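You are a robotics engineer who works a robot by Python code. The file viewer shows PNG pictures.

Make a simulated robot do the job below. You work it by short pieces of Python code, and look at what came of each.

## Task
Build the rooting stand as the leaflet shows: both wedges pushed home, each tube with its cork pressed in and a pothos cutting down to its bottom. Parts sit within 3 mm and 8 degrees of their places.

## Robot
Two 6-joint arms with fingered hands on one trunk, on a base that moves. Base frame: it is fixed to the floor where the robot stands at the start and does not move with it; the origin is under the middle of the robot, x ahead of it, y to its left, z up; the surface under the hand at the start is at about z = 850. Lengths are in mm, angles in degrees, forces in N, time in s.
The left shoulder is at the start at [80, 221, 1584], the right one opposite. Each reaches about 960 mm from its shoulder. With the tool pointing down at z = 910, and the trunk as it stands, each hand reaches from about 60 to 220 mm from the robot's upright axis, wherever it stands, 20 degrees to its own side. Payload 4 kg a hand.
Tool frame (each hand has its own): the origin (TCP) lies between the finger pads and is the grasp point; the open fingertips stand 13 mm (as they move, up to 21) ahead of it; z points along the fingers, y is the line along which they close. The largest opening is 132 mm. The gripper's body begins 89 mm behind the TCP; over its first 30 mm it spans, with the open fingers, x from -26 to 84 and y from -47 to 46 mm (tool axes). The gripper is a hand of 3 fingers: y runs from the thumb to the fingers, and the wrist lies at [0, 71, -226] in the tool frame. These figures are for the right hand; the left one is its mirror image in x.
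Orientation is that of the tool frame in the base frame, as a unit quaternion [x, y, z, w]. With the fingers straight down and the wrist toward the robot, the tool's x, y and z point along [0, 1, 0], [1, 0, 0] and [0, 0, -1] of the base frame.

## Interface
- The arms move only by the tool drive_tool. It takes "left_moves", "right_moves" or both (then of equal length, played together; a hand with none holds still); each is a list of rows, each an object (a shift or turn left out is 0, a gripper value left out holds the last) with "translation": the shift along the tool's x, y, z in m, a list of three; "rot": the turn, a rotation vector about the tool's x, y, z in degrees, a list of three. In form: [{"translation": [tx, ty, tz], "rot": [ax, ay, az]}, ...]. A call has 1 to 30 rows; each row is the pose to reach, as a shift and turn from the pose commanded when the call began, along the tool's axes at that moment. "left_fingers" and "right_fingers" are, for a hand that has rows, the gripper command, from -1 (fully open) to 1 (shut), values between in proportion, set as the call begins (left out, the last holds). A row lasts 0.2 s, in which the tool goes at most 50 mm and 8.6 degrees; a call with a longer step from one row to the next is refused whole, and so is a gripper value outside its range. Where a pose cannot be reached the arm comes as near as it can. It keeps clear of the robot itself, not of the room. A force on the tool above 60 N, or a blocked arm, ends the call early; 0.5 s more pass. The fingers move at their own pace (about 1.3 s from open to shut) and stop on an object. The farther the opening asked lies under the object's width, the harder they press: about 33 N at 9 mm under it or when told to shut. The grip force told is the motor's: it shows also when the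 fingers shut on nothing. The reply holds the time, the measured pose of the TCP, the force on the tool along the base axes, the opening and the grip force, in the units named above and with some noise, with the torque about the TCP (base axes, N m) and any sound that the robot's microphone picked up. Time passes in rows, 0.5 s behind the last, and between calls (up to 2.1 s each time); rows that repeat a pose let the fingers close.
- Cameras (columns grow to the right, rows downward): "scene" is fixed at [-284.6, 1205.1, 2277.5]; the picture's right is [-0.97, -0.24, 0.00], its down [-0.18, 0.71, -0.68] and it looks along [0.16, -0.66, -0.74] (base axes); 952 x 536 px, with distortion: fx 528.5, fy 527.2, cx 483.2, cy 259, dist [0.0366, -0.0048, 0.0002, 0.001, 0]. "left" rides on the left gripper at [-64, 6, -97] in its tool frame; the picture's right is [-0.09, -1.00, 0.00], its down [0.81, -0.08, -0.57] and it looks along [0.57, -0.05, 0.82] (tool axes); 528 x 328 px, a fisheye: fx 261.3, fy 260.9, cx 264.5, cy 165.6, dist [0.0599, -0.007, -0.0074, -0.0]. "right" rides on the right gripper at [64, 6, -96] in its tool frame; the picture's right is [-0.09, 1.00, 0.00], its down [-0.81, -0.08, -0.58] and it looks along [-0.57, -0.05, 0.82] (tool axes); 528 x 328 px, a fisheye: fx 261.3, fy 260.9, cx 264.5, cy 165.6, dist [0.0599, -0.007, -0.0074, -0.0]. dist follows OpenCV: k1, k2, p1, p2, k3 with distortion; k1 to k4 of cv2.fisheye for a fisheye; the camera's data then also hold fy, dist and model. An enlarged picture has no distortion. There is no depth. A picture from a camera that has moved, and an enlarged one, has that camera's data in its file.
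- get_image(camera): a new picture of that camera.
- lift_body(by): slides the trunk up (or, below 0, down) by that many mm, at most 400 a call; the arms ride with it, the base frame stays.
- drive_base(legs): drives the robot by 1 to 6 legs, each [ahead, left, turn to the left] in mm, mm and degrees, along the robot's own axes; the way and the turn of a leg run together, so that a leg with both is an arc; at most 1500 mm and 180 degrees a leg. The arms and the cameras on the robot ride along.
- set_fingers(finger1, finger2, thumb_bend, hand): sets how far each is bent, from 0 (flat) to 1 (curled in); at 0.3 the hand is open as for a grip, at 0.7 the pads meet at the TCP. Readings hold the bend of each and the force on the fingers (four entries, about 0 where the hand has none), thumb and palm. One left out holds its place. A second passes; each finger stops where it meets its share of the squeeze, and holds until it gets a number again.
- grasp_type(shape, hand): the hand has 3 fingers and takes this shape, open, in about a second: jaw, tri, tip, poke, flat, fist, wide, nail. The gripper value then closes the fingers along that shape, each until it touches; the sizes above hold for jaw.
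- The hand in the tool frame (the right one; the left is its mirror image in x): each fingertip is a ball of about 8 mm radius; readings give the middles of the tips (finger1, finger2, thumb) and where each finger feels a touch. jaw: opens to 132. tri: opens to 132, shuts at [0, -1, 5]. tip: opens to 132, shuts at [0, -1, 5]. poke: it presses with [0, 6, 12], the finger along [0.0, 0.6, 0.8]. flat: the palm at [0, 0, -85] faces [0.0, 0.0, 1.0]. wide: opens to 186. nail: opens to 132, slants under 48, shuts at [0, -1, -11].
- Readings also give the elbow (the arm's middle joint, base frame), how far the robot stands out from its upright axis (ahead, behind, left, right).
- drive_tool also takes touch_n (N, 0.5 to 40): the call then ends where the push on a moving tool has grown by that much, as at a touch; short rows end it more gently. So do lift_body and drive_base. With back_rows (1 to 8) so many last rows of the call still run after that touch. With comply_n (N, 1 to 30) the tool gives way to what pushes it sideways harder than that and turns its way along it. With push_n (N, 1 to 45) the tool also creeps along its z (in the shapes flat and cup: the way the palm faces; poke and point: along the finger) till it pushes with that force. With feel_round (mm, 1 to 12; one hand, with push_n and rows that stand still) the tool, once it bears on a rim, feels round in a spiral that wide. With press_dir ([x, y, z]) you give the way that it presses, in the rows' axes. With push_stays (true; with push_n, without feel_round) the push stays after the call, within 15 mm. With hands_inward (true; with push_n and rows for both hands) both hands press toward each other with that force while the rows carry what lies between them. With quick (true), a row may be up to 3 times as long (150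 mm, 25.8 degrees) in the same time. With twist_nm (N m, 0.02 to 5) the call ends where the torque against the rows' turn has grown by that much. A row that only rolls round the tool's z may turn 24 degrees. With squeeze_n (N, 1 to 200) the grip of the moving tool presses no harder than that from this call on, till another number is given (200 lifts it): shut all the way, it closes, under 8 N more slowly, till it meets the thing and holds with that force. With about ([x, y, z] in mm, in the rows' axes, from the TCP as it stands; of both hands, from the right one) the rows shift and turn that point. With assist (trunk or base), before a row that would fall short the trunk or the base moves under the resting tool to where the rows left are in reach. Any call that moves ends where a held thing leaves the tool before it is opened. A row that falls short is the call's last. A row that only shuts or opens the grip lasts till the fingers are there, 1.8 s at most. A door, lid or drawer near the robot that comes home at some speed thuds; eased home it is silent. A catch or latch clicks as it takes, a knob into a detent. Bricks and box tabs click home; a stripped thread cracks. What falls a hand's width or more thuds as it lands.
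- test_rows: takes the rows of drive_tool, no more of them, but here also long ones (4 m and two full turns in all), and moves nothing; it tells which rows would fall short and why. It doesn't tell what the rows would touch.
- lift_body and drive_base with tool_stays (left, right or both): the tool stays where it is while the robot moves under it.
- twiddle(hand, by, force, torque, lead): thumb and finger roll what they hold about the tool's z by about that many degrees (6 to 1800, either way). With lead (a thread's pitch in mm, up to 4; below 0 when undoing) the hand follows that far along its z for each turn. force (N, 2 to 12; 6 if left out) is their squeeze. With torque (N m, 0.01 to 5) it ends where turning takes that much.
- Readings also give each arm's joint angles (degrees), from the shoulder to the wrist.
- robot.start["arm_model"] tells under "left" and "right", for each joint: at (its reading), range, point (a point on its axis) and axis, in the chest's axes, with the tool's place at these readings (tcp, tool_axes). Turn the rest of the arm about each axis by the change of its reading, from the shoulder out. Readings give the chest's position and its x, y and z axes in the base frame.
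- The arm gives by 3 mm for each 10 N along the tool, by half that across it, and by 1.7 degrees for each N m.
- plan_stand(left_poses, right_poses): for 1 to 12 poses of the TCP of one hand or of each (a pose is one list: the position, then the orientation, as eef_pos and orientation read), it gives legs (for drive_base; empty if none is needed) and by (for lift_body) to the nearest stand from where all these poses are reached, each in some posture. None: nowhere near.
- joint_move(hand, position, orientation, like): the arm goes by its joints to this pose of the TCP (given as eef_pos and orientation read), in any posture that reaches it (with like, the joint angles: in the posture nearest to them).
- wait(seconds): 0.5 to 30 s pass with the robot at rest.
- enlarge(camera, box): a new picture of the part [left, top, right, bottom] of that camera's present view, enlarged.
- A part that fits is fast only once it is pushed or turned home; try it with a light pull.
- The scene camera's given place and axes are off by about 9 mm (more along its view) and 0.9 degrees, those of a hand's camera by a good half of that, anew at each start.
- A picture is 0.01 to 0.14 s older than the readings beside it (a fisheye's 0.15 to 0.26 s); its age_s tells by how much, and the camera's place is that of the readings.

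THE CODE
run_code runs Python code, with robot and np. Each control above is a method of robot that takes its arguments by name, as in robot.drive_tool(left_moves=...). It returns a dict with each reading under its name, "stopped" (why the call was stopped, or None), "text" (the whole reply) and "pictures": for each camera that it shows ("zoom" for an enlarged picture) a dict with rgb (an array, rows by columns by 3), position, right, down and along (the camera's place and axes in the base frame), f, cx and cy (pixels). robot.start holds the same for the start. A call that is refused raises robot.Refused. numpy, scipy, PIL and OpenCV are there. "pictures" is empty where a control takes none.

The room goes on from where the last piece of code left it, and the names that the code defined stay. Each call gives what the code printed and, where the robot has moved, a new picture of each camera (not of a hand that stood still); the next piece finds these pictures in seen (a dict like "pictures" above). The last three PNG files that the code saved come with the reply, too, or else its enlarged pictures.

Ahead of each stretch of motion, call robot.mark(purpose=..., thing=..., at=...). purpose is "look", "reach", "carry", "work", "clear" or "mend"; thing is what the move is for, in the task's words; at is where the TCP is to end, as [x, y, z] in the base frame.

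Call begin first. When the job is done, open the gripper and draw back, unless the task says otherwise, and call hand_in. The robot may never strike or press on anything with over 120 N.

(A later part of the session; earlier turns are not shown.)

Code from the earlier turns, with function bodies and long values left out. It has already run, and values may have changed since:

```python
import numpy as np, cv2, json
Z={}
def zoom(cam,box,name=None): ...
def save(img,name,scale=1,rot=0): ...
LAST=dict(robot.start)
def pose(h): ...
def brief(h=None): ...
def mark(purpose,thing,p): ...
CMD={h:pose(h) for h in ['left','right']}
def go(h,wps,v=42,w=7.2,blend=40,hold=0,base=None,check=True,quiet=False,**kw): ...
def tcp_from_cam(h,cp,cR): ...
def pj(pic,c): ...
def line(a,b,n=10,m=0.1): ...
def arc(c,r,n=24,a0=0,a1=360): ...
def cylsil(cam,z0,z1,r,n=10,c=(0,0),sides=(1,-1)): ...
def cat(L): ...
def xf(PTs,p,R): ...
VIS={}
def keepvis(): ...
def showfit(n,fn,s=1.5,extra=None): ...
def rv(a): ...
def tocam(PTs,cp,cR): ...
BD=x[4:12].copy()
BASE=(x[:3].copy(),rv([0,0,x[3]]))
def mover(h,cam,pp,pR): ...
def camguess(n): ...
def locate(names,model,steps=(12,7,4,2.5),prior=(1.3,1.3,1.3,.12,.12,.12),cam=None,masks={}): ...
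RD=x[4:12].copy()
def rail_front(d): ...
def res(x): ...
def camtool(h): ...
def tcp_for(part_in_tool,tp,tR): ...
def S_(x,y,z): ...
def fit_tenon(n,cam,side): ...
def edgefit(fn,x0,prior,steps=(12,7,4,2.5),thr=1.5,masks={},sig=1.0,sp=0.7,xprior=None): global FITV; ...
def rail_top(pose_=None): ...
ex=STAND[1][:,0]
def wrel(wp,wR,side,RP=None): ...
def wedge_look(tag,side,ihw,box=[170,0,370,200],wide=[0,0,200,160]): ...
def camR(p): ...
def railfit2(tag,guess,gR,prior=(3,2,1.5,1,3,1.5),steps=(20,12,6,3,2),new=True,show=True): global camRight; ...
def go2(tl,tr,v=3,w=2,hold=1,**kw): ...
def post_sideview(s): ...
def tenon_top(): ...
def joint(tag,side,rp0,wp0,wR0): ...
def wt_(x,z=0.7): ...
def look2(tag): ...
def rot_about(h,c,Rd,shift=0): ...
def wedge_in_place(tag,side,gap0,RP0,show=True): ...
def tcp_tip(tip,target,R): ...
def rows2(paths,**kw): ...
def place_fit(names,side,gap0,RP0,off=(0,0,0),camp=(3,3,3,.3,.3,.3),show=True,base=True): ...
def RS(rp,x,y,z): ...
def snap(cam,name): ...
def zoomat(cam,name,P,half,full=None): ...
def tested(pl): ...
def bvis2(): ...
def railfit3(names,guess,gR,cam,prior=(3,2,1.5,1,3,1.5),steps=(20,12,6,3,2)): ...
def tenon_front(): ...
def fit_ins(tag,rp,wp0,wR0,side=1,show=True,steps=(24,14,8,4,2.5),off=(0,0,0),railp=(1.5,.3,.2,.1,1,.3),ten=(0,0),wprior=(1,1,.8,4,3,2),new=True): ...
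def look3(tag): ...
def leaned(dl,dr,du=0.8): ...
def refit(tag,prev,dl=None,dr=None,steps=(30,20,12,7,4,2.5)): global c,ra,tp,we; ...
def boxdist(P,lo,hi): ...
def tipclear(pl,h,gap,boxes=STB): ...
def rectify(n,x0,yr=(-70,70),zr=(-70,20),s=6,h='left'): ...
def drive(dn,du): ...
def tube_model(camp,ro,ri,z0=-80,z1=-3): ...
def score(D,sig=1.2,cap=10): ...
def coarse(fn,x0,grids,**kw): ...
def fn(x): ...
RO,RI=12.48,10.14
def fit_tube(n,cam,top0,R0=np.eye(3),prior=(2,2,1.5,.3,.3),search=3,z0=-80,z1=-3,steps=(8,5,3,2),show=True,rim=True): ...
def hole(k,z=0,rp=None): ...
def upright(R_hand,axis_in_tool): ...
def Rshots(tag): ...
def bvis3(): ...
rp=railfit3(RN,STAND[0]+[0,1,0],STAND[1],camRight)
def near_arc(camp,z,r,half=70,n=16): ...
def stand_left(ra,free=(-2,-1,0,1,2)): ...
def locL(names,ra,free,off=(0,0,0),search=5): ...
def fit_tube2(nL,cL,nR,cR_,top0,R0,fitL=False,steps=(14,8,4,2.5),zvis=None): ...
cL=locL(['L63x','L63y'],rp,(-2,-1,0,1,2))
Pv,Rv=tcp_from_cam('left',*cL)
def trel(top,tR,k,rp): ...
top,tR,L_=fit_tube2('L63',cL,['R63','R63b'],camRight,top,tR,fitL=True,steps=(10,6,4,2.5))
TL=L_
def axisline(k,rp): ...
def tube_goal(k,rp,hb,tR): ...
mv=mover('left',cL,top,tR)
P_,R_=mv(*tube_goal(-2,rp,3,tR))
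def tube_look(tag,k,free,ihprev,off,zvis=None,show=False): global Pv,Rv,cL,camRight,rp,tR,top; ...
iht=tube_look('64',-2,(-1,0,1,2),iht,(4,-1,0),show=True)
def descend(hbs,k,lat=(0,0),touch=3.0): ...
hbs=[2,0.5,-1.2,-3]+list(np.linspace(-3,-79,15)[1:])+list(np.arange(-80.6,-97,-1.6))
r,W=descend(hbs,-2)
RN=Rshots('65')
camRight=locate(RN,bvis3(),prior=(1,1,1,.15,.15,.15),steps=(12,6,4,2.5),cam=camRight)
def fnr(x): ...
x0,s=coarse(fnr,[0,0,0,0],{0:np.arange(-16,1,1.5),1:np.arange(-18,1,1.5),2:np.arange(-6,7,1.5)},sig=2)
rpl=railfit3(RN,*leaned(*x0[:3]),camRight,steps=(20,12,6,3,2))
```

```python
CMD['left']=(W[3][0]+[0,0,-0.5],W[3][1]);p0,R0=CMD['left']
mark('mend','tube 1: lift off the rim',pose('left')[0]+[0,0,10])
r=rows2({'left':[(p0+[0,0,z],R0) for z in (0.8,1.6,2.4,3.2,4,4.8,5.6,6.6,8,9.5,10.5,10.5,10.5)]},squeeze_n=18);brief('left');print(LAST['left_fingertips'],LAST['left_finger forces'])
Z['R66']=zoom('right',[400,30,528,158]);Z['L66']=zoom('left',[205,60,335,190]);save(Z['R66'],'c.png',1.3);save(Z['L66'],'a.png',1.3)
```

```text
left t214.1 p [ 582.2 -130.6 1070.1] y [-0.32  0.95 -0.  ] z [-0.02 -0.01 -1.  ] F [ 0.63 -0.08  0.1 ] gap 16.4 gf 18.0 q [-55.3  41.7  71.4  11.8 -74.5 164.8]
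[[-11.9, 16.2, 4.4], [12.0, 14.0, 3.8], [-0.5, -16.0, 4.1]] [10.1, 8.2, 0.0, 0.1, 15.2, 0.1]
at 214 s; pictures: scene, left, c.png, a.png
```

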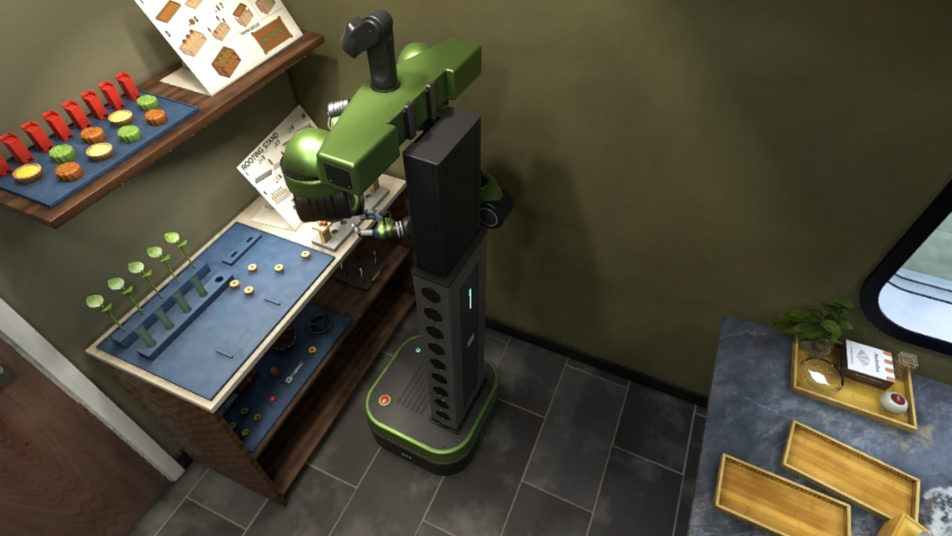

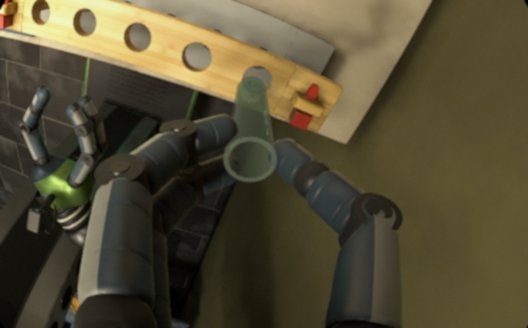

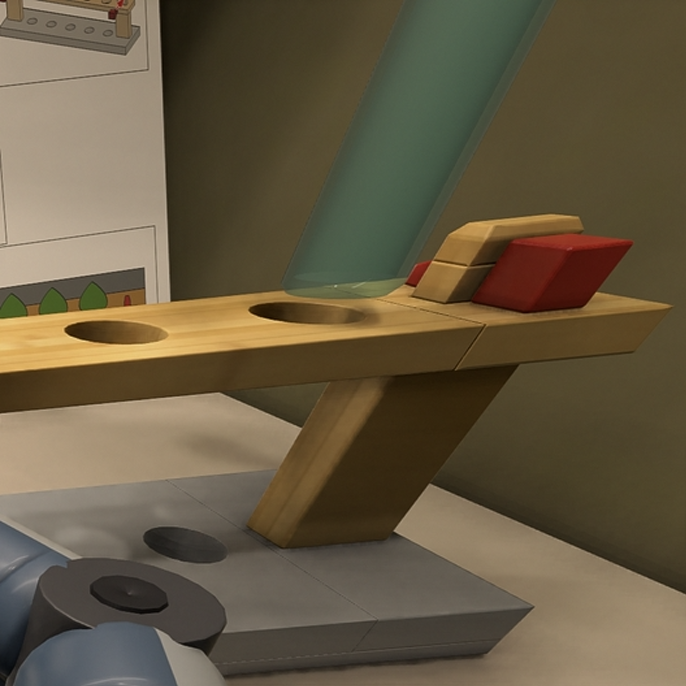

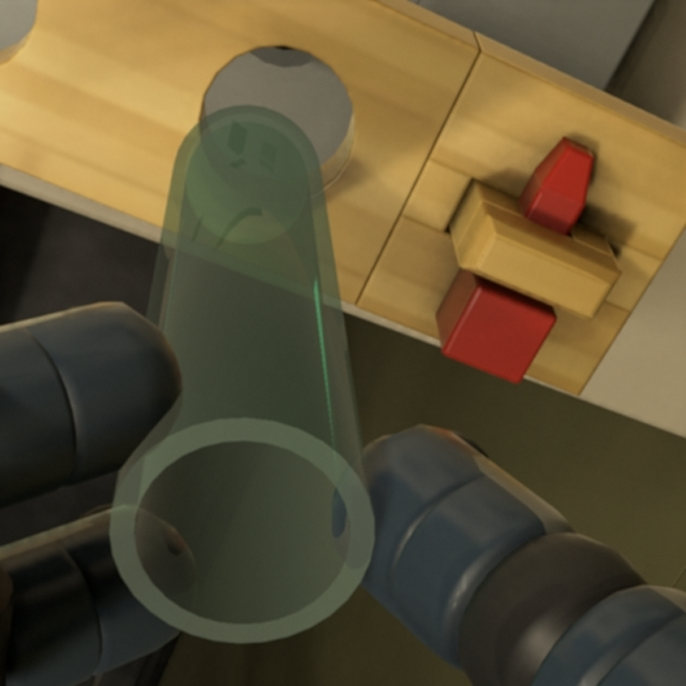

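```python
def tube_coarse(nL,cL,t0,R0,rng=6,zvis=None):
    def fn(x):
        R=rv([x[3],x[4],0])@R0;tp_=t0+x[:3];a=R.T@(cL[0]-tp_)
        return {nL:tocam(xf(cat([arc((0,0,0),RO,40),arc((0,0,0),RI,32)]),tp_,R),*cL)}
    g=np.arange(-2,2.1,.5);x,s=coarse(fn,np.zeros(5),{0:g,1:g,2:[-2,-1,0,1,2]})
    def fn2(x):
        R=rv([x[3],x[4],0])@R0;tp_=t0+x[:3];a=R.T@(cL[0]-tp_)
        m=cat([cylsil(a,-TL+3,-30,RO,16),near_arc(a,-TL+2,RO)]) if zvis is None else cylsil(a,zvis,-25,RO,16)
        return {nL:tocam(xf(m,tp_,R),*cL)}
    g=np.arange(-rng,rng+.1,.25);x,s=coarse(fn2,x,{3:g,4:g},cap=6)
    return t0+x[:3],rv([x[3],x[4],0])@R0
def tube_look(tag,k,free,ihprev,off,zvis=None,show=False,rng=2,railsteps=(16,10,6,3,2)):
    global cL,top,tR,Pv,Rv,rp,camRight
    Z['L'+tag]=zoom('left',[205,60,335,190]);Z['L%sx'%tag]=zoom('left',[0,0,200,130]);Z['L%sy'%tag]=zoom('left',[170,10,350,150]);Z['L%sz'%tag]=zoom('left',[328,40,528,240])
    RN=Rshots(tag)
    camRight=locate(RN,bvis3(),prior=(1,1,1,.15,.15,.15),steps=(12,6,4,2.5),cam=camRight);rp=railfit3(RN,*rp,camRight,steps=railsteps);VIS.clear()
    cL=locL(['L%sx'%tag,'L%sy'%tag,'L%sz'%tag],rp,free,off=off);
    if show: showfit('L%sy'%tag,'b.png',1.2)
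    VIS.clear()
    Pv,Rv=tcp_from_cam('left',*cL);t0,R0_=Pv+Rv@ihprev[0],Rv@ihprev[1]
    if rng: t0,R0_=tube_coarse('L'+tag,cL,t0,R0_,rng,zvis)
    zoomat('right','R'+tag,t0-R0_[:,2]*(TL-12),24)
    top,tR,_=fit_tube2('L'+tag,cL,['R'+tag]+([RN[1]] if k<0 else [RN[0]] if k>0 else []),camRight,t0,R0_,steps=(10,6,4,2.5),zvis=zvis)
    if show: showfit('L'+tag,'a.png',1.2);showfit('R'+tag,'c.png',1.2)
    VIS.clear();trel(top,tR,k,rp);print('Pv-CMD',(Pv-CMD['left'][0]).round(1),'in tool',(Rv.T@(top-Pv)).round(2),(Rv.T@tR[:,2]).round(4))
    return (Rv.T@(top-Pv),Rv.T@tR)
iht=tube_look('66',-2,(-2,-1,0,1,2),iht,(4,-1,0),show=True,rng=7)
```

```text
cam [ 0.17 -0.32  0.01  0.01 -0.02 -0.02] [0.25 0.38 0.4  0.06 0.07 0.07] n=136/312 in=127 med=0.10
rail [583.31 -15.86 950.64] [0.11 0.08 0.11] n=247/580 in=239 med=0.25
camL [ 6.   -1.16  0.08] [-0.02  0.17  0.32] [0.19 0.17 0.1 ] n=437/1158 in=389 med=0.31
tube [-0.41 -0.3  -0.94  0.2   0.13  0.03] [0.03 0.02 0.04 0.02 0.02 0.04] n=230/300 in=219 med=0.24 L 116.18803668193243
bottom rel rail hole [-7.79  1.87  7.06] top [  0.85   1.45 122.9 ] base hole rel rail hole [  0.47  -0.95 -82.  ]
Pv-CMD [ 6.4 -0.1  2.5] in tool [-1.89  1.37 -4.49] [-0.05 -0.03 -1.  ]
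at 214 s; pictures: b.png, a.png, c.png
```

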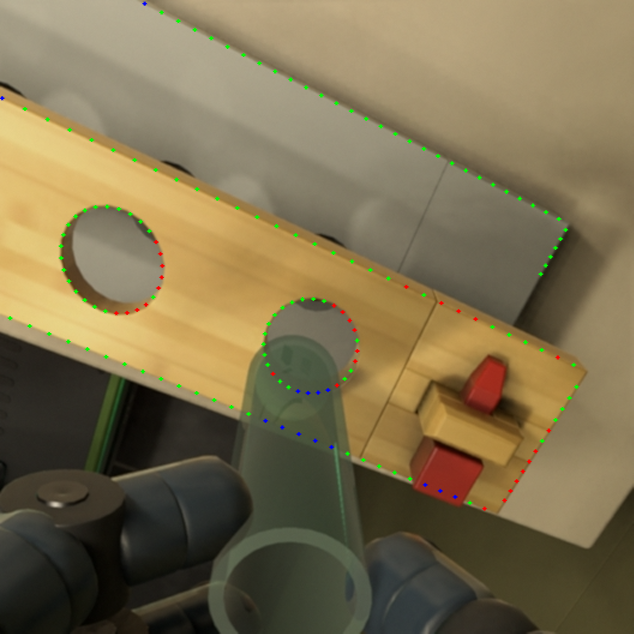

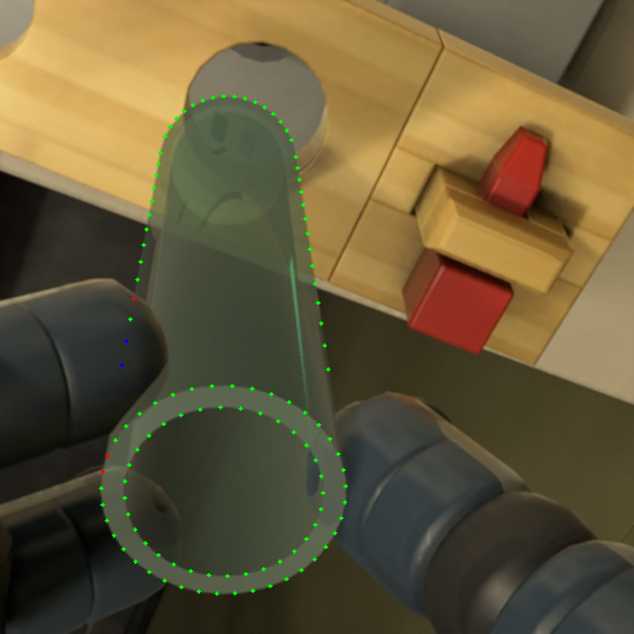

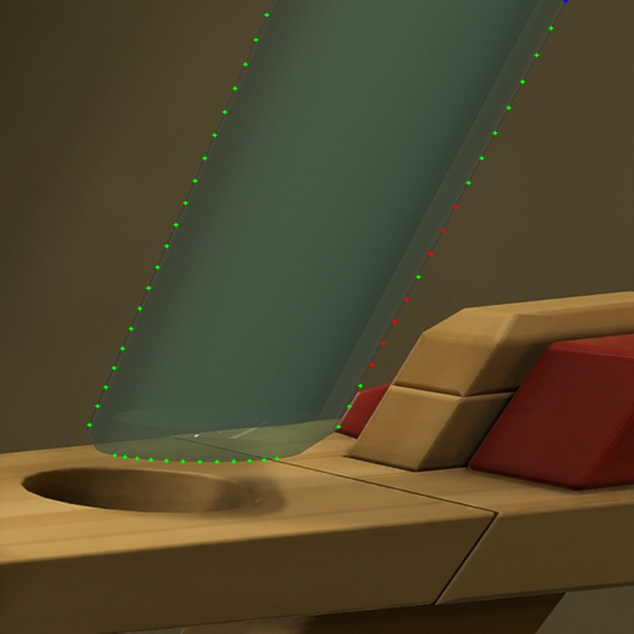

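```python
def local_rail(k,free,w=95):
    y0,y1=max(-186,56.15*k-w),min(186,56.15*k+w)
    L=[line((25.05,y0,0),(25.05,y1,0),50,.01),line((-25.05,y0,0),(-25.05,y1,0),50,.01)]+[arc((0,RD[2]*j,0),RD[3],36) for j in free if abs(j-k)<=2]
    if k<=-1: L.append(line((-25,-186.68,0),(25,-186.68,0),24))
    if k>=1: L.append(line((-25,186.68,0),(25,186.68,0),24))
    return cat(L)
def locL_local(names,cam,ra,k,free):
    m=xf(local_rail(k,free),*ra)
    def fn(x): return {n:tocam(m,cam[0]+x[:3],rv(x[3:])@cam[1]) for n in names}
    x,sd,info=edgefit(fn,np.zeros(6),[1,1,.5,.02,.02,.1],steps=(6,4,2.5));keepvis();print(' local',x.round(2),info)
    return cam[0]+x[:3],rv(x[3:])@cam[1]
c2=locL_local(['L66y','L66'],cL,rp,-2,(-2,-1,0));showfit('L66y','b.png',1.4);showfit('L66','a.png',1.4);VIS.clear()
```

```text
local [0.23 0.07 0.35 0.01 0.01 0.11] n=261/464 in=184 med=0.59
at 214 s; pictures: b.png, a.png
```

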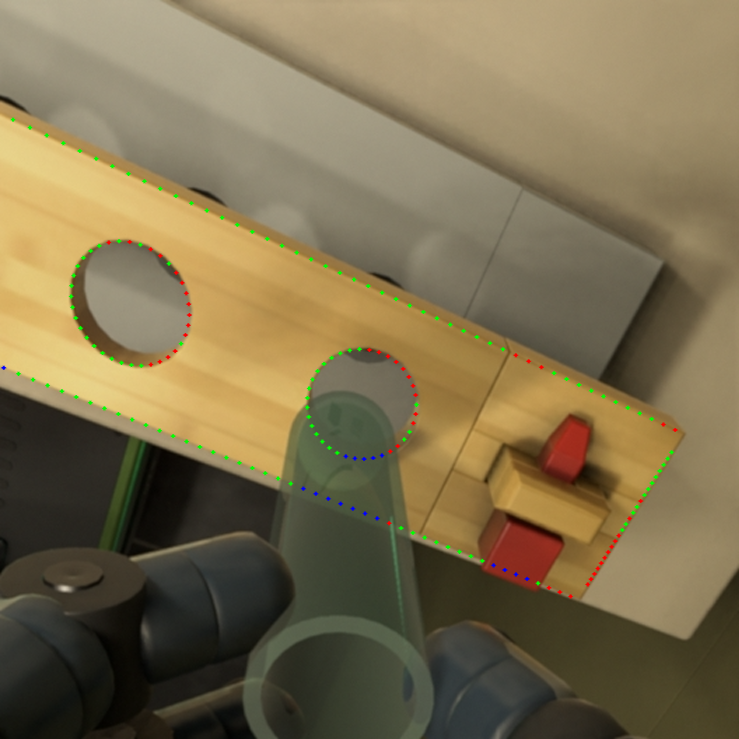

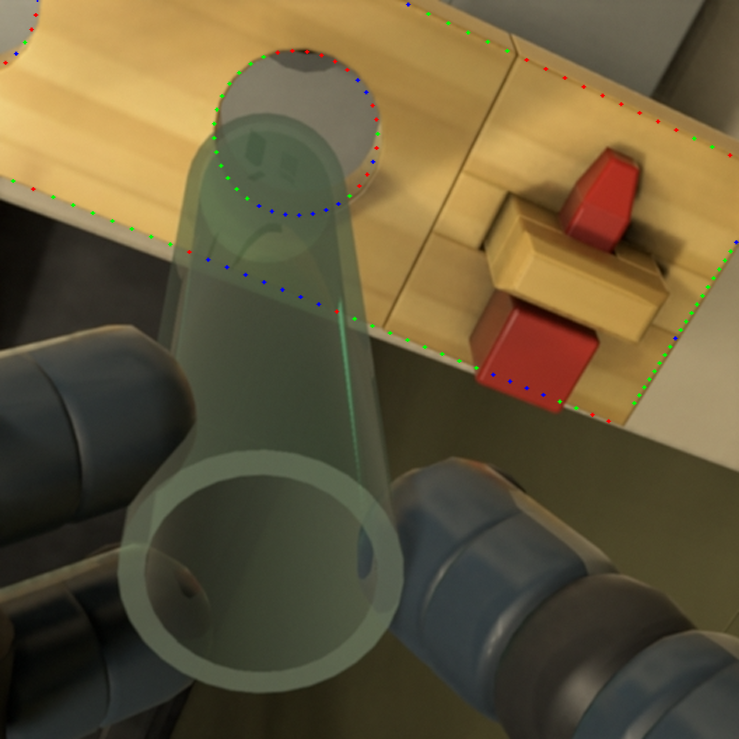

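```python
zoomat('left','L66h',hole(-1,0,rp),28);zoomat('left','L66g',hole(-2,0,rp),28)
def rect_plane(n,cam,o,R,xr,yr,s=14):
    yy,xx=np.meshgrid(np.arange(yr[1],yr[0],-1/s),np.arange(xr[1],xr[0],-1/s));P=np.stack([xx,yy,0*xx],-1).reshape(-1,3)@R.T+o
    uv=pj(Z[n],(P-cam[0])@cam[1]).reshape(xx.shape+(2,)).astype(np.float32)
    return cv2.remap(Z[n]['rgb'],uv[...,0],uv[...,1],cv2.INTER_LINEAR).copy()
for n,k,fnm in [('L66h',-1,'a.png'),('L66g',-2,'b.png')]:
    im=rect_plane(n,cL,hole(k,0,rp),rp[1],(-27,27),(-27,27))
    for r_,col in [(13.06,(255,0,255)),(12.5,(0,255,255))]:
        for a in np.radians(np.arange(0,360,6)): cv2.circle(im,(int((27+r_*np.cos(a))*14*16),int((27+r_*np.sin(a))*14*16)),14,col,-1,cv2.LINE_AA,4)
    for xx in(-25.05,25.05):
        for u in range(0,756,20): cv2.circle(im,(u,int((27-xx)*14)),1,(255,0,255),-1)
    save(im,fnm)
```

```text
at 214 s; pictures: a.png, b.png
```

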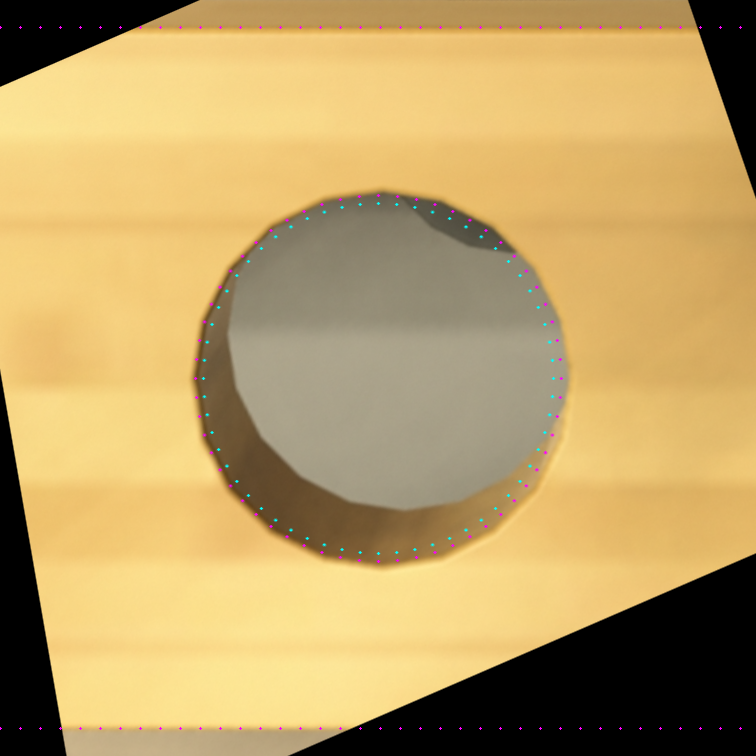

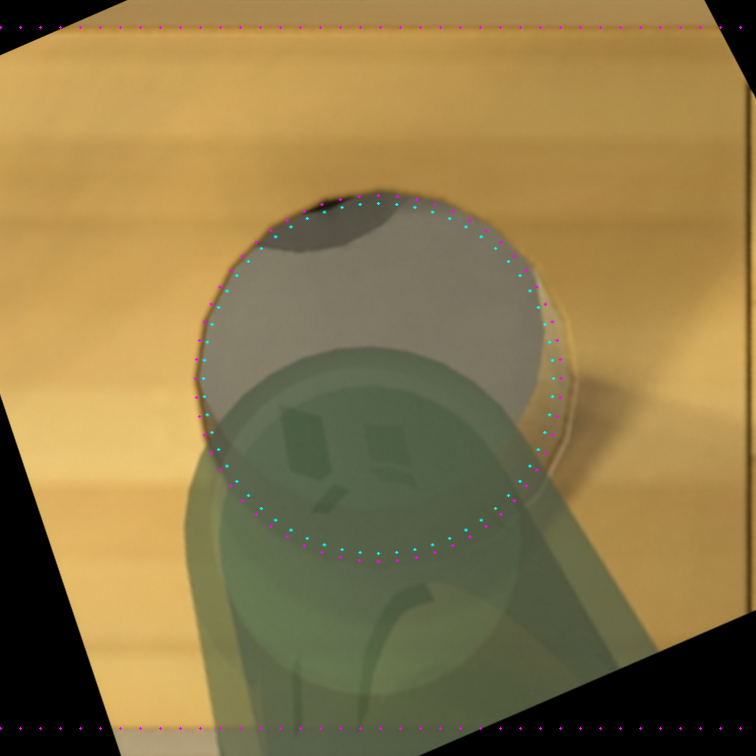

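```python
RD=np.array(RD,float);BD=np.array(BD,float);RD[3]=13.4
# base holes: fit the radius in the right camera
def fnb(x):
    m=xf(cat([arc((x[0],BD[2]*k+x[1],0),13.05+x[2],24) for k in (-2,1,2)]),*BASE);return {n:tocam(m,*camRight) for n in ['R66a','R66b']}
x,sd,info=edgefit(fnb,np.zeros(3),[.5,.5,.5],steps=(4,3,2));print('base holes',x,info);BD[3]=13.05+x[2]
def tube_look(tag,k,free,ihprev,off,zvis=None,show=False,rng=2,railsteps=(16,10,6,3,2),new=True):
    global cL,top,tR,Pv,Rv,rp,camRight
    RN=['R%sa'%tag,'R%sb'%tag]
    if new:
        Z['L'+tag]=zoom('left',[205,60,335,190]);Z['L%sx'%tag]=zoom('left',[0,0,200,130]);Z['L%sy'%tag]=zoom('left',[170,10,350,150]);Z['L%sz'%tag]=zoom('left',[328,40,528,240]);Rshots(tag)
    camRight=locate(RN,bvis3(),prior=(1,1,1,.15,.15,.15),steps=(12,6,4,2.5),cam=camRight);rp=railfit3(RN,*rp,camRight,steps=railsteps);VIS.clear()
    cL=locL(['L%sx'%tag,'L%sy'%tag,'L%sz'%tag],rp,free,off=off);VIS.clear()
    cL=locL_local(['L%sy'%tag,'L'+tag],cL,rp,k,free)
    if show: showfit('L%sy'%tag,'b.png',1.2)
    VIS.clear()
    Pv,Rv=tcp_from_cam('left',*cL);t0,R0_=Pv+Rv@ihprev[0],Rv@ihprev[1]
    if rng: t0,R0_=tube_coarse('L'+tag,cL,t0,R0_,rng,zvis)
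    if new: zoomat('right','R'+tag,t0-R0_[:,2]*(TL-12),24)
    top,tR,_=fit_tube2('L'+tag,cL,['R'+tag]+([RN[1]] if k<0 else [RN[0]] if k>0 else []),camRight,t0,R0_,steps=(10,6,4,2.5),zvis=zvis)
    if show: showfit('L'+tag,'a.png',1.2);showfit('R'+tag,'c.png',1.2)
    VIS.clear();trel(top,tR,k,rp);print('Pv-CMD',(Pv-CMD['left'][0]).round(1),'in tool',(Rv.T@(top-Pv)).round(2),(Rv.T@tR[:,2]).round(4))
    return (Rv.T@(top-Pv),Rv.T@tR)
iht=tube_look('66',-2,(-2,-1,0,1,2),iht,(5,-1,0),show=True,rng=1,new=False)
```

```text
base holes [ 0.07  0.02 -0.01] n=61/144 in=58 med=0.07
cam [-0.01 -0.02  0.01  0.    0.    0.  ] [0.25 0.38 0.4  0.06 0.07 0.07] n=136/312 in=127 med=0.11
rail [583.44 -15.61 950.6 ] [ 0.08  0.14 -0.02] n=247/580 in=224 med=0.35
camL [ 6.48 -0.19  0.35] [-0.18  0.27  0.25] [0.17 0.16 0.1 ] n=436/1158 in=402 med=0.35
 local [0.13 0.19 0.35 0.   0.01 0.11] n=267/464 in=228 med=0.33
tube [-0.45 -0.2  -0.71  0.17  0.    0.06] [0.03 0.02 0.05 0.02 0.03 0.05] n=230/300 in=186 med=0.45 L 116.21723116313815
bottom rel rail hole [-7.9   1.76  7.13] top [  0.84   1.76 122.96] base hole rel rail hole [  0.65  -1.14 -82.03]
Pv-CMD [6.8 0.7 3.3] in tool [-1.41  1.32 -3.77] [-0.05 -0.03 -1.  ]
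at 214 s; pictures: b.png, a.png, c.png
```

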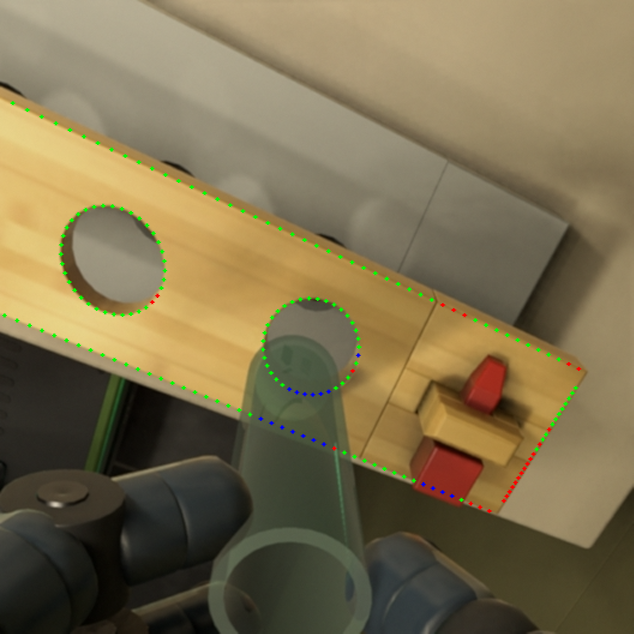

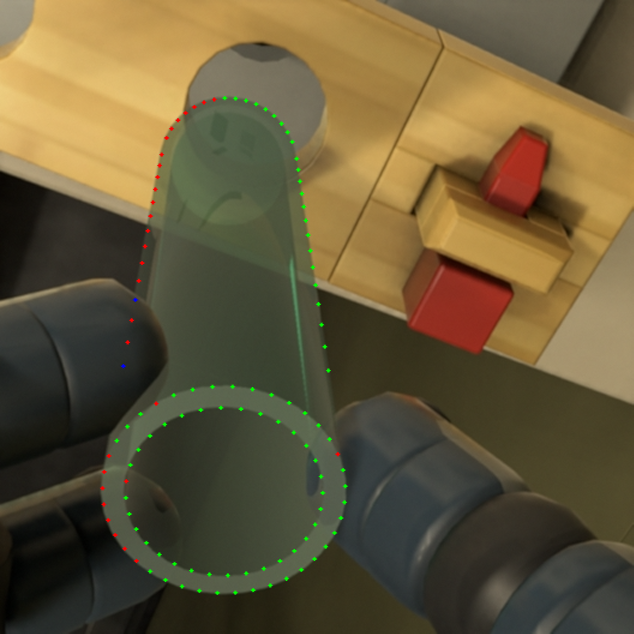

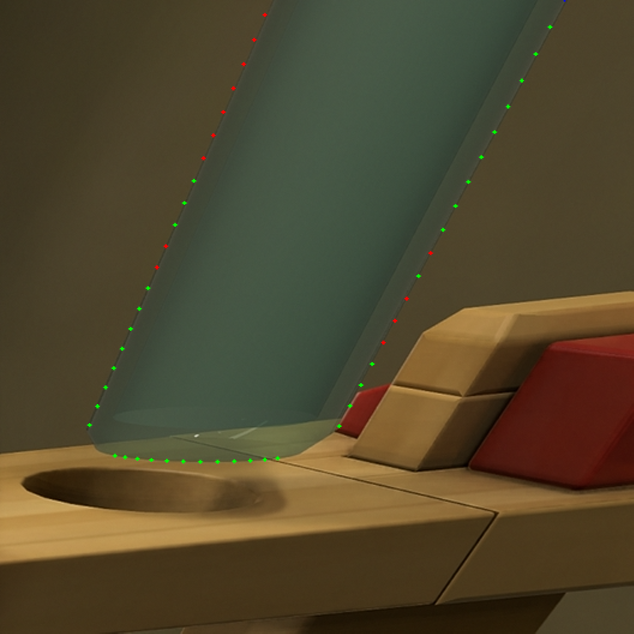

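```python
RD[3]=13.25
mv=mover('left',cL,top,tR);P_,R_=mv(*tube_goal(-2,rp,2.2,tR));P_=P_+[0,-0.3,0];print(P_-CMD['left'][0])
mark('carry','tube 1',hole(-2,TL-2))
r=go('left',[(P_+[0,0,3.5],R_,3),(P_,R_)],v=4,w=1.5,hold=3)
iht=tube_look('67',-2,(-1,0,1,2),iht,(5,-1,0),show=True,rng=1)
```

```text
[-1.47 -0.47 -4.66]
left t216.1 p [ 579.71 -129.88 1066.9 ] y [-0.31  0.95 -0.04] z [ 0.07 -0.02 -1.  ] F [0.18 0.65 0.  ] gap 16.7 gf 18.3 q [-56.8  39.2  74.6   8.  -72.2 164.3]
   read-cmd [ 3.4  -0.68  5.18] [-0.28 -0.16  0.36] camrel [-62.98   6.1  -96.23]
cam [-0.04 -0.03 -0.02  0.   -0.01  0.  ] [0.25 0.38 0.4  0.06 0.07 0.07] n=135/312 in=128 med=0.11
rail [583.39 -15.82 950.61] [0.11 0.14 0.11] n=242/580 in=233 med=0.33
camL [ 5.5  -0.52  0.49] [-0.05  0.16  0.09] [0.17 0.15 0.1 ] n=414/1074 in=388 med=0.34
 local [ 0.02  0.09 -0.29  0.01  0.    0.02] n=227/392 in=188 med=0.34
tube [ 0.36  0.22  1.31 -0.    0.5  -0.11] [0.03 0.02 0.05 0.02 0.03 0.05] n=228/300 in=189 med=0.39 L 116.0517346117242
bottom rel rail hole [ 0.47 -0.35  2.9 ] top [ -1.62   2.   119.02] base hole rel rail hole [  0.46  -0.98 -81.98]
Pv-CMD [6.  0.4 2.6] in tool [-2.06  1.85 -5.07] [-0.04 -0.01 -1.  ]
at 216 s; pictures: scene, left, b.png, a.png, c.png
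```

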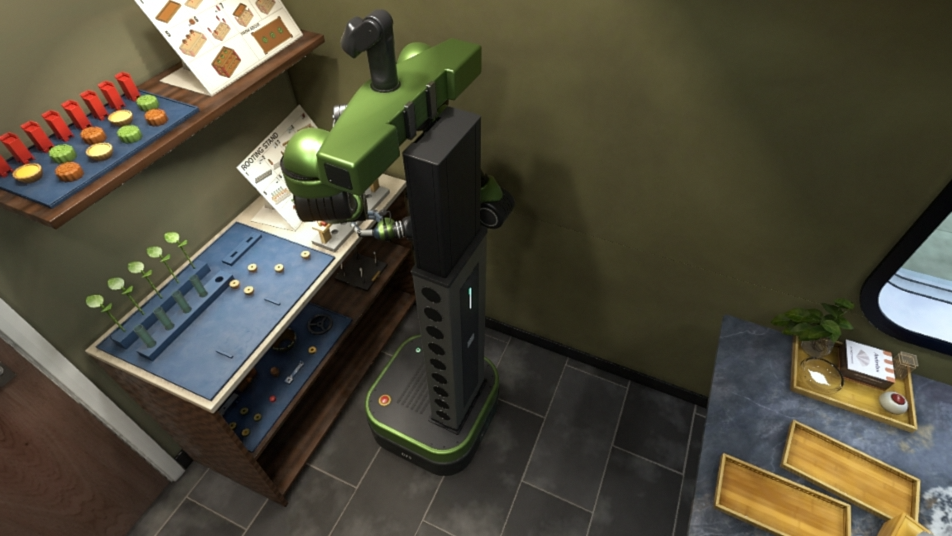

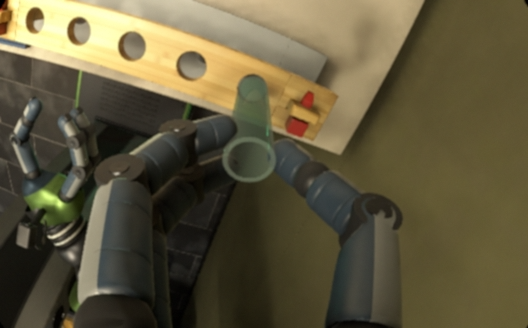

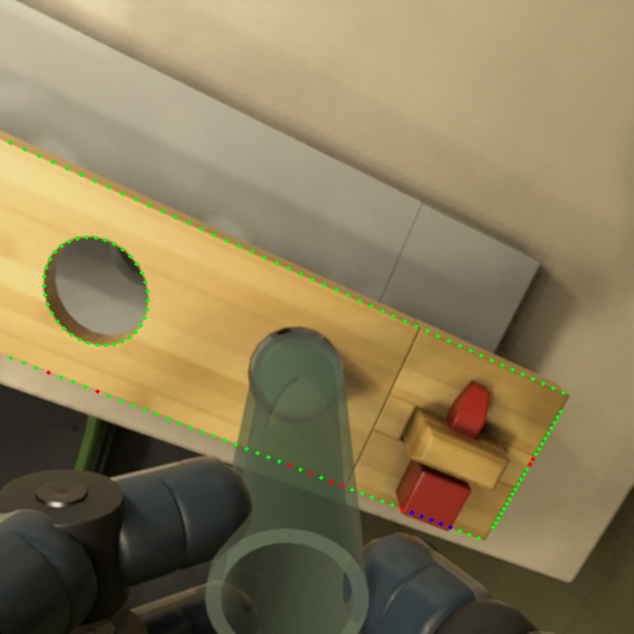

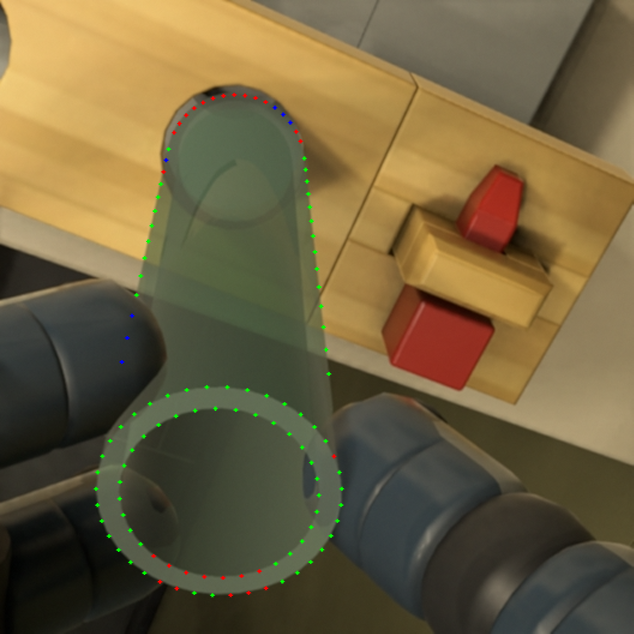

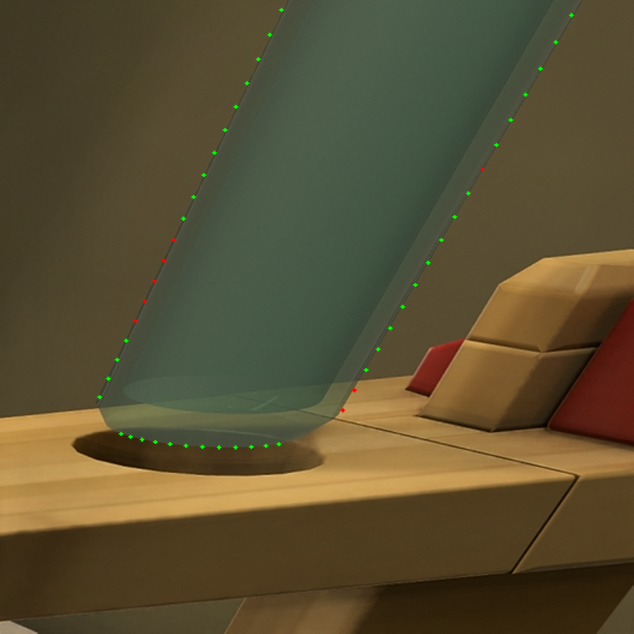

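```python
zoomat('left','L67g',hole(-2,2,rp),26)
def topview(n,k,hb,fnm,cen=None):
    im=rect_plane(n,cL,hole(k,0,rp),rp[1],(-22,22),(-22,22),s=16)
    def circ(c3,r_,col):
        P=c3+r_*np.stack([np.cos(np.radians(np.arange(0,360,6))),np.sin(np.radians(np.arange(0,360,6))),np.zeros(60)],1)
        d=P-cL[0];o=hole(k,0,rp);Q=cL[0]+d*((o[2]-cL[0][2])/d[:,2])[:,None];q=(Q-o)@rp[1]
        for a in q: cv2.circle(im,(int((22-a[1])*16*16),int((22-a[0])*16*16)),14,col,-1,cv2.LINE_AA,4)
    circ(hole(k,0,rp),13.3,(255,0,255));b=top-tR[:,2]*(TL-2);circ(b,RO,(0,255,255));circ(top-tR[:,2]*(TL-4),RI,(255,255,0))
    save(im,fnm)
topview('L67g',-2,2.9,'a.png')
```

```text
at 216 s; pictures: a.png
```

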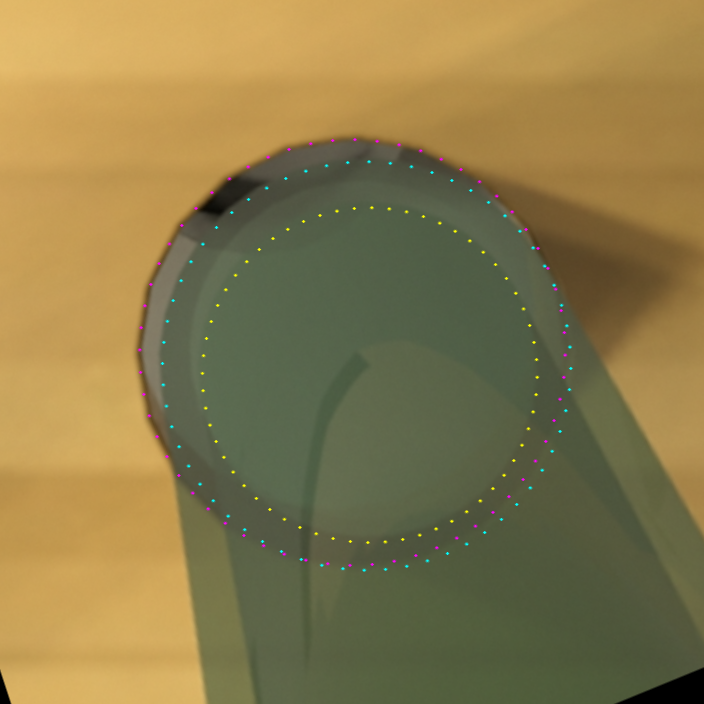

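```python
def enter_rail(k,hb0,lat,spin=0,to=-4.2,touch=2.0,step=0.9):
    """pure translation (and a twist about the tube's own axis) through the rail's rim"""
    p0,R0=CMD['left'];n=int(np.ceil((hb0-to)/step));W=[]
    Pv0=Pv.copy();bt=top-tR[:,2]*TL
    for i in range(1,n+1):
        f=i/n;hb=hb0+(to-hb0)*f;fl=min(1,i/2)
        a=spin*np.clip((0.8-hb)/(0.8-to),0,1);dR=rv(tR[:,2]*a)
        W.append((p0+(bt+dR@(Pv0-bt)-Pv0)+np.array([lat[0]*fl,lat[1]*fl,hb-hb0]),dR@R0))
    r=rows2({'left':W+[W[-1]]},touch_n=touch);brief('left');return r
mv=mover('left',cL,top,tR)
r=enter_rail(-2,2.9,(-0.1,0.2))
if not r['stopped']:
    W=[mv(*tube_goal(-2,rp,hb,tR)) for hb in np.linspace(-8,-78.5,15)]
    W0=CMD['left']
    # blend the tilt correction in over the first rows
    r=rows2({'left':W+[W[-1]]*2},touch_n=3);brief('left')
Z['R68']=zoom('right',[400,30,528,158]);save(Z['R68'],'c.png',1.3)
```

```text
left t218.1 p [ 579.41 -129.94 1059.5 ] y [-0.31  0.95 -0.04] z [ 0.07 -0.02 -1.  ] F [-0.35  0.23  0.  ] gap 16.7 gf 18.1 q [-56.7  38.8  74.    8.  -71.3 164.1]
left t221.8 p [ 582.3  -131.09  985.4 ] y [-0.32  0.95 -0.03] z [ 0.05 -0.01 -1.  ] F [-0.55 -0.31 -0.3 ] gap 16.8 gf 17.5 q [-56.6  37.3  64.4   9.2 -60.9 162.4]
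at 222 s; pictures: scene, left, c.png
```

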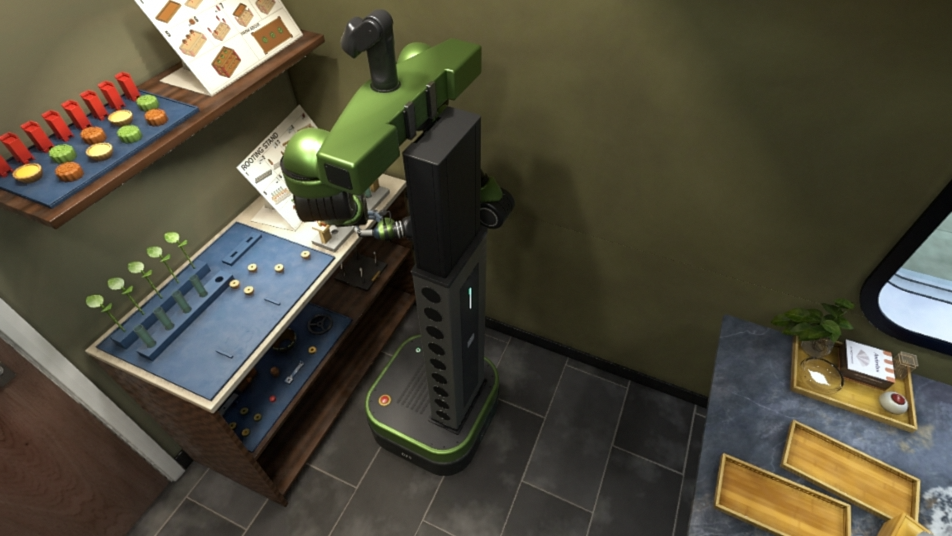

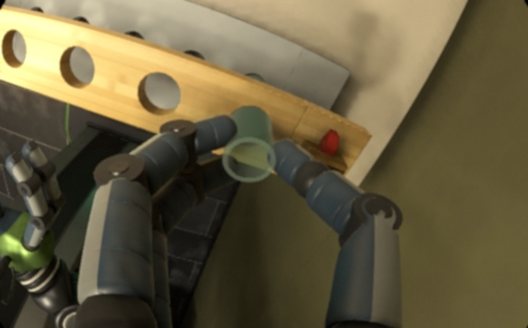

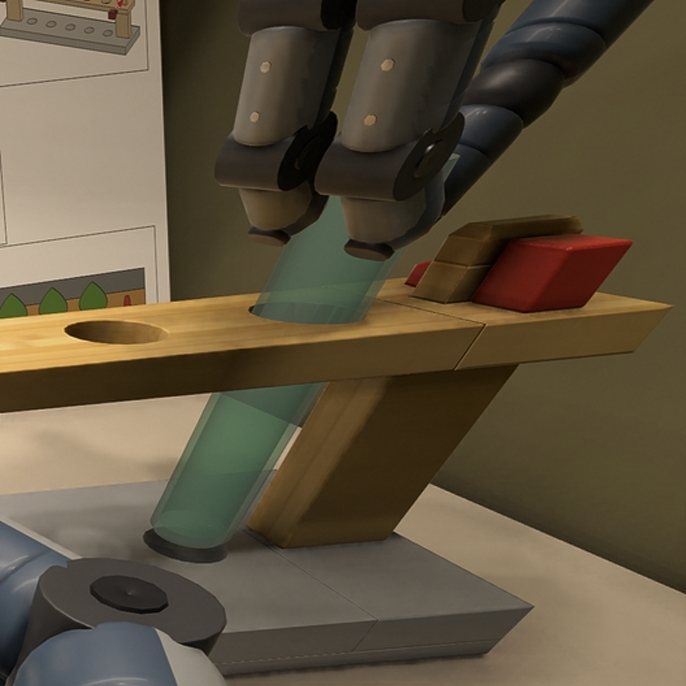

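```python
def fit_tube3(nL,cL,nR,cR_,top0,R0,prior=(.7,.7,.7,.3,.3),steps=(8,5,3,2)):
    def parts(x): return top0+x[:3],rv([x[3],x[4],0])@R0
    hb=(top0-rp[0])[2]
    def fn(x):
        tp_,R=parts(x);a=R.T@(cL[0]-tp_);b=R.T@(cR_[0]-tp_)
        D={nL:tocam(xf(cat([arc((0,0,0),RO,40),arc((0,0,0),RI,32),cylsil(a,-hb+2,-20,RO,6)]),tp_,R),*cL)}
        mR=xf(cat([cylsil(b,-TL+3,-hb-22,RO,24),cylsil(b,-hb+2,-hb+10,RO,4),near_arc(b,-TL,10.5,55,12)]),tp_,R)
        for n in nR: D[n]=tocam(mR,*cR_)
        return D
    x,sd,info=edgefit(fn,np.zeros(5),prior,steps=steps,thr=1.0);keepvis();print('tube',x.round(2),sd.round(2),info);return parts(x)
def foot_look(tag,k,free,ih,off=(5,-1,0),show=True,useR=True):
    global cL,top,tR,Pv,Rv,rp,camRight
    Z['L'+tag]=zoom('left',[205,60,335,190]);Z['L%sx'%tag]=zoom('left',[0,0,200,130]);Z['L%sy'%tag]=zoom('left',[170,10,350,150]);Z['L%sz'%tag]=zoom('left',[328,40,528,240]);RN=Rshots(tag)
    camRight=locate(RN,bvis3(),prior=(1,1,1,.15,.15,.15),steps=(12,6,4,2.5),cam=camRight);rp=railfit3(RN,*rp,camRight,steps=(16,10,6,3,2));VIS.clear()
    cL=locL(['L%sx'%tag,'L%sy'%tag,'L%sz'%tag],rp,free,off=off)
    if show: showfit('L%sy'%tag,'b.png',1.2)
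    VIS.clear()
    Pv,Rv=tcp_from_cam('left',*cL);t0,R0_=Pv+Rv@ih[0],Rv@ih[1];bh=RS(BASE,0,56.15*k,0)
    print('foot by left only',BASE[1].T@(t0-R0_[:,2]*TL-bh))
    zoomat('right','R'+tag,bh+[0,0,22],30)
    top,tR=fit_tube3('L'+tag,cL,['R'+tag] if useR else [],camRight,t0,R0_)
    if show:
        showfit('L'+tag,'a.png',1.2)
        if useR: showfit('R'+tag,'c.png',1.3,extra=pj(Z['R'+tag],tocam(xf(arc((0,56.15*k,0),13.05,40),*BASE),*camRight)[0]))
    VIS.clear();foot=BASE[1].T@(top-tR[:,2]*TL-bh);a,d=axisline(k,rp);s=(a-top)@tR[:,2]
    print('foot rel base hole',foot.round(2),'at rail',(rp[1].T@(top+tR[:,2]*s-a)).round(2),'Pv-CMD',(Pv-CMD['left'][0]).round(1));return foot
foot=foot_look('68',-2,(-1,0,1,2),iht)
```

```text
cam [ 0.03  0.01 -0.02  0.    0.    0.01] [0.25 0.38 0.4  0.06 0.07 0.07] n=131/312 in=126 med=0.11
rail [583.45 -15.88 950.6 ] [0.12 0.16 0.15] n=243/580 in=236 med=0.32
camL [4.57 0.42 0.36] [-0.06  0.27  0.19] [0.1  0.1  0.06] n=326/1074 in=296 med=0.25
foot by left only [ 0.42 -1.27  4.32]
tube [-0.51 -0.19 -0.8  -0.04 -0.09] [0.04 0.02 0.07 0.05 0.06] n=111/152 in=104 med=0.30
foot rel base hole [ 0.1  -1.54  3.52] at rail [-0.01 -1.16  0.02] Pv-CMD [ 6.7 -0.5  3.4]
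at 222 s; pictures: b.png, a.png, c.png
```

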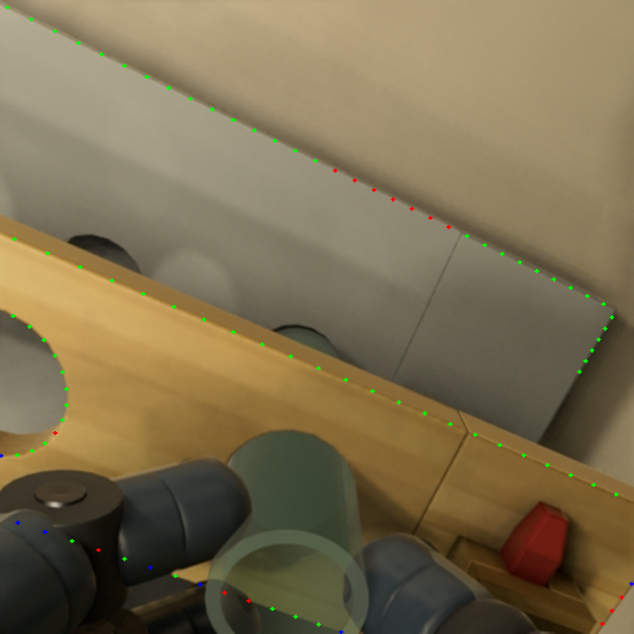

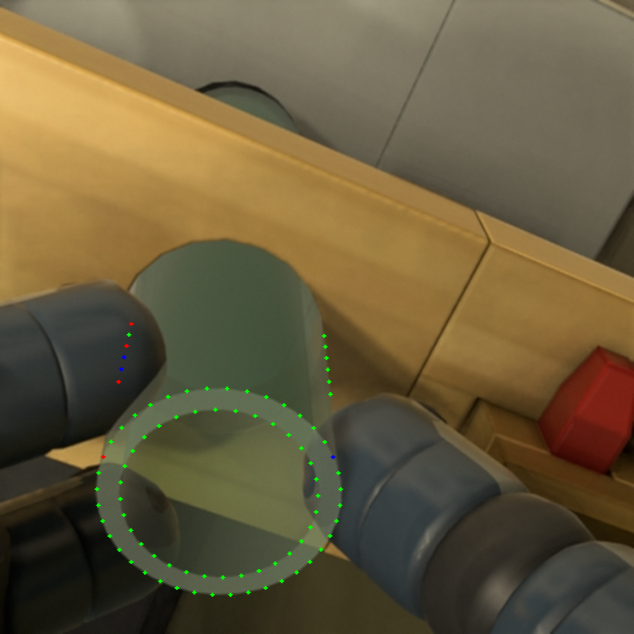

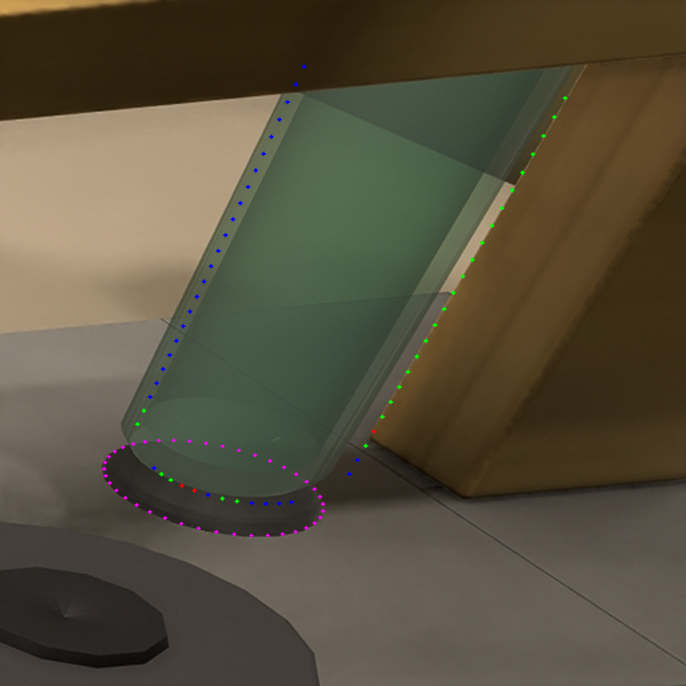

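```python
def fit_tube3(nL,cL,nR,cR_,top0,R0,prior=(.7,.7,.7,.7,.7),steps=(5,3,2),rng=1.6):
    def parts(x): return top0+x[:3],rv([x[3],x[4],0])@R0
    hb=(top0-rp[0])[2]
    def fn(x,rim=True):
        tp_,R=parts(x);a=R.T@(cL[0]-tp_);b=R.T@(cR_[0]-tp_)
        f=R.T@ex;af=np.degrees(np.arctan2(f[1],f[0]))
        D={nL:tocam(xf(cat(([arc((0,0,0),RO,40),arc((0,0,0),RI,32)] if rim else [])+[arc((0,0,-TL+2),RO,12,af-28,af+28)]),tp_,R),*cL)}
        mR=xf(cat([cylsil(b,-TL+3,-hb-26,RO,24),near_arc(b,-TL,10.5,55,14)]),tp_,R)
        for n in nR: D[n]=tocam(mR,*cR_)
        return D
    g=np.arange(-rng,rng+.01,.1);x0,s=coarse(lambda x:fn(x,False),np.zeros(5),{3:g,4:g,2:[-.8,0,.8]},cap=5)
    x,sd,info=edgefit(fn,x0,prior,steps=steps,thr=1.0,xprior=np.zeros(5));keepvis();print('tube',x0.round(2),x.round(2),sd.round(2),info);return parts(x)
t0,R0_=Pv+Rv@iht[0],Rv@iht[1];top,tR=fit_tube3('L68',cL,['R68'],camRight,t0,R0_);showfit('L68','a.png',1.2);showfit('R68','c.png',1.3);VIS.clear()
bh=RS(BASE,0,-112.3,0);print(BASE[1].T@(top-tR[:,2]*TL-bh));a,d=axisline(-2,rp);print(rp[1].T@(top+tR[:,2]*((a-top)@tR[:,2])-a))
```

```text
tube [ 0.   0.  -0.8  0.1 -0.9] [-0.34 -0.13 -0.51  0.42 -0.82] [0.03 0.02 0.04 0.03 0.04] n=145/146 in=131 med=0.22
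[ 1.75 -0.56  3.81]
[ 0.65 -0.8   0.02]
at 222 s; pictures: a.png, c.png
```

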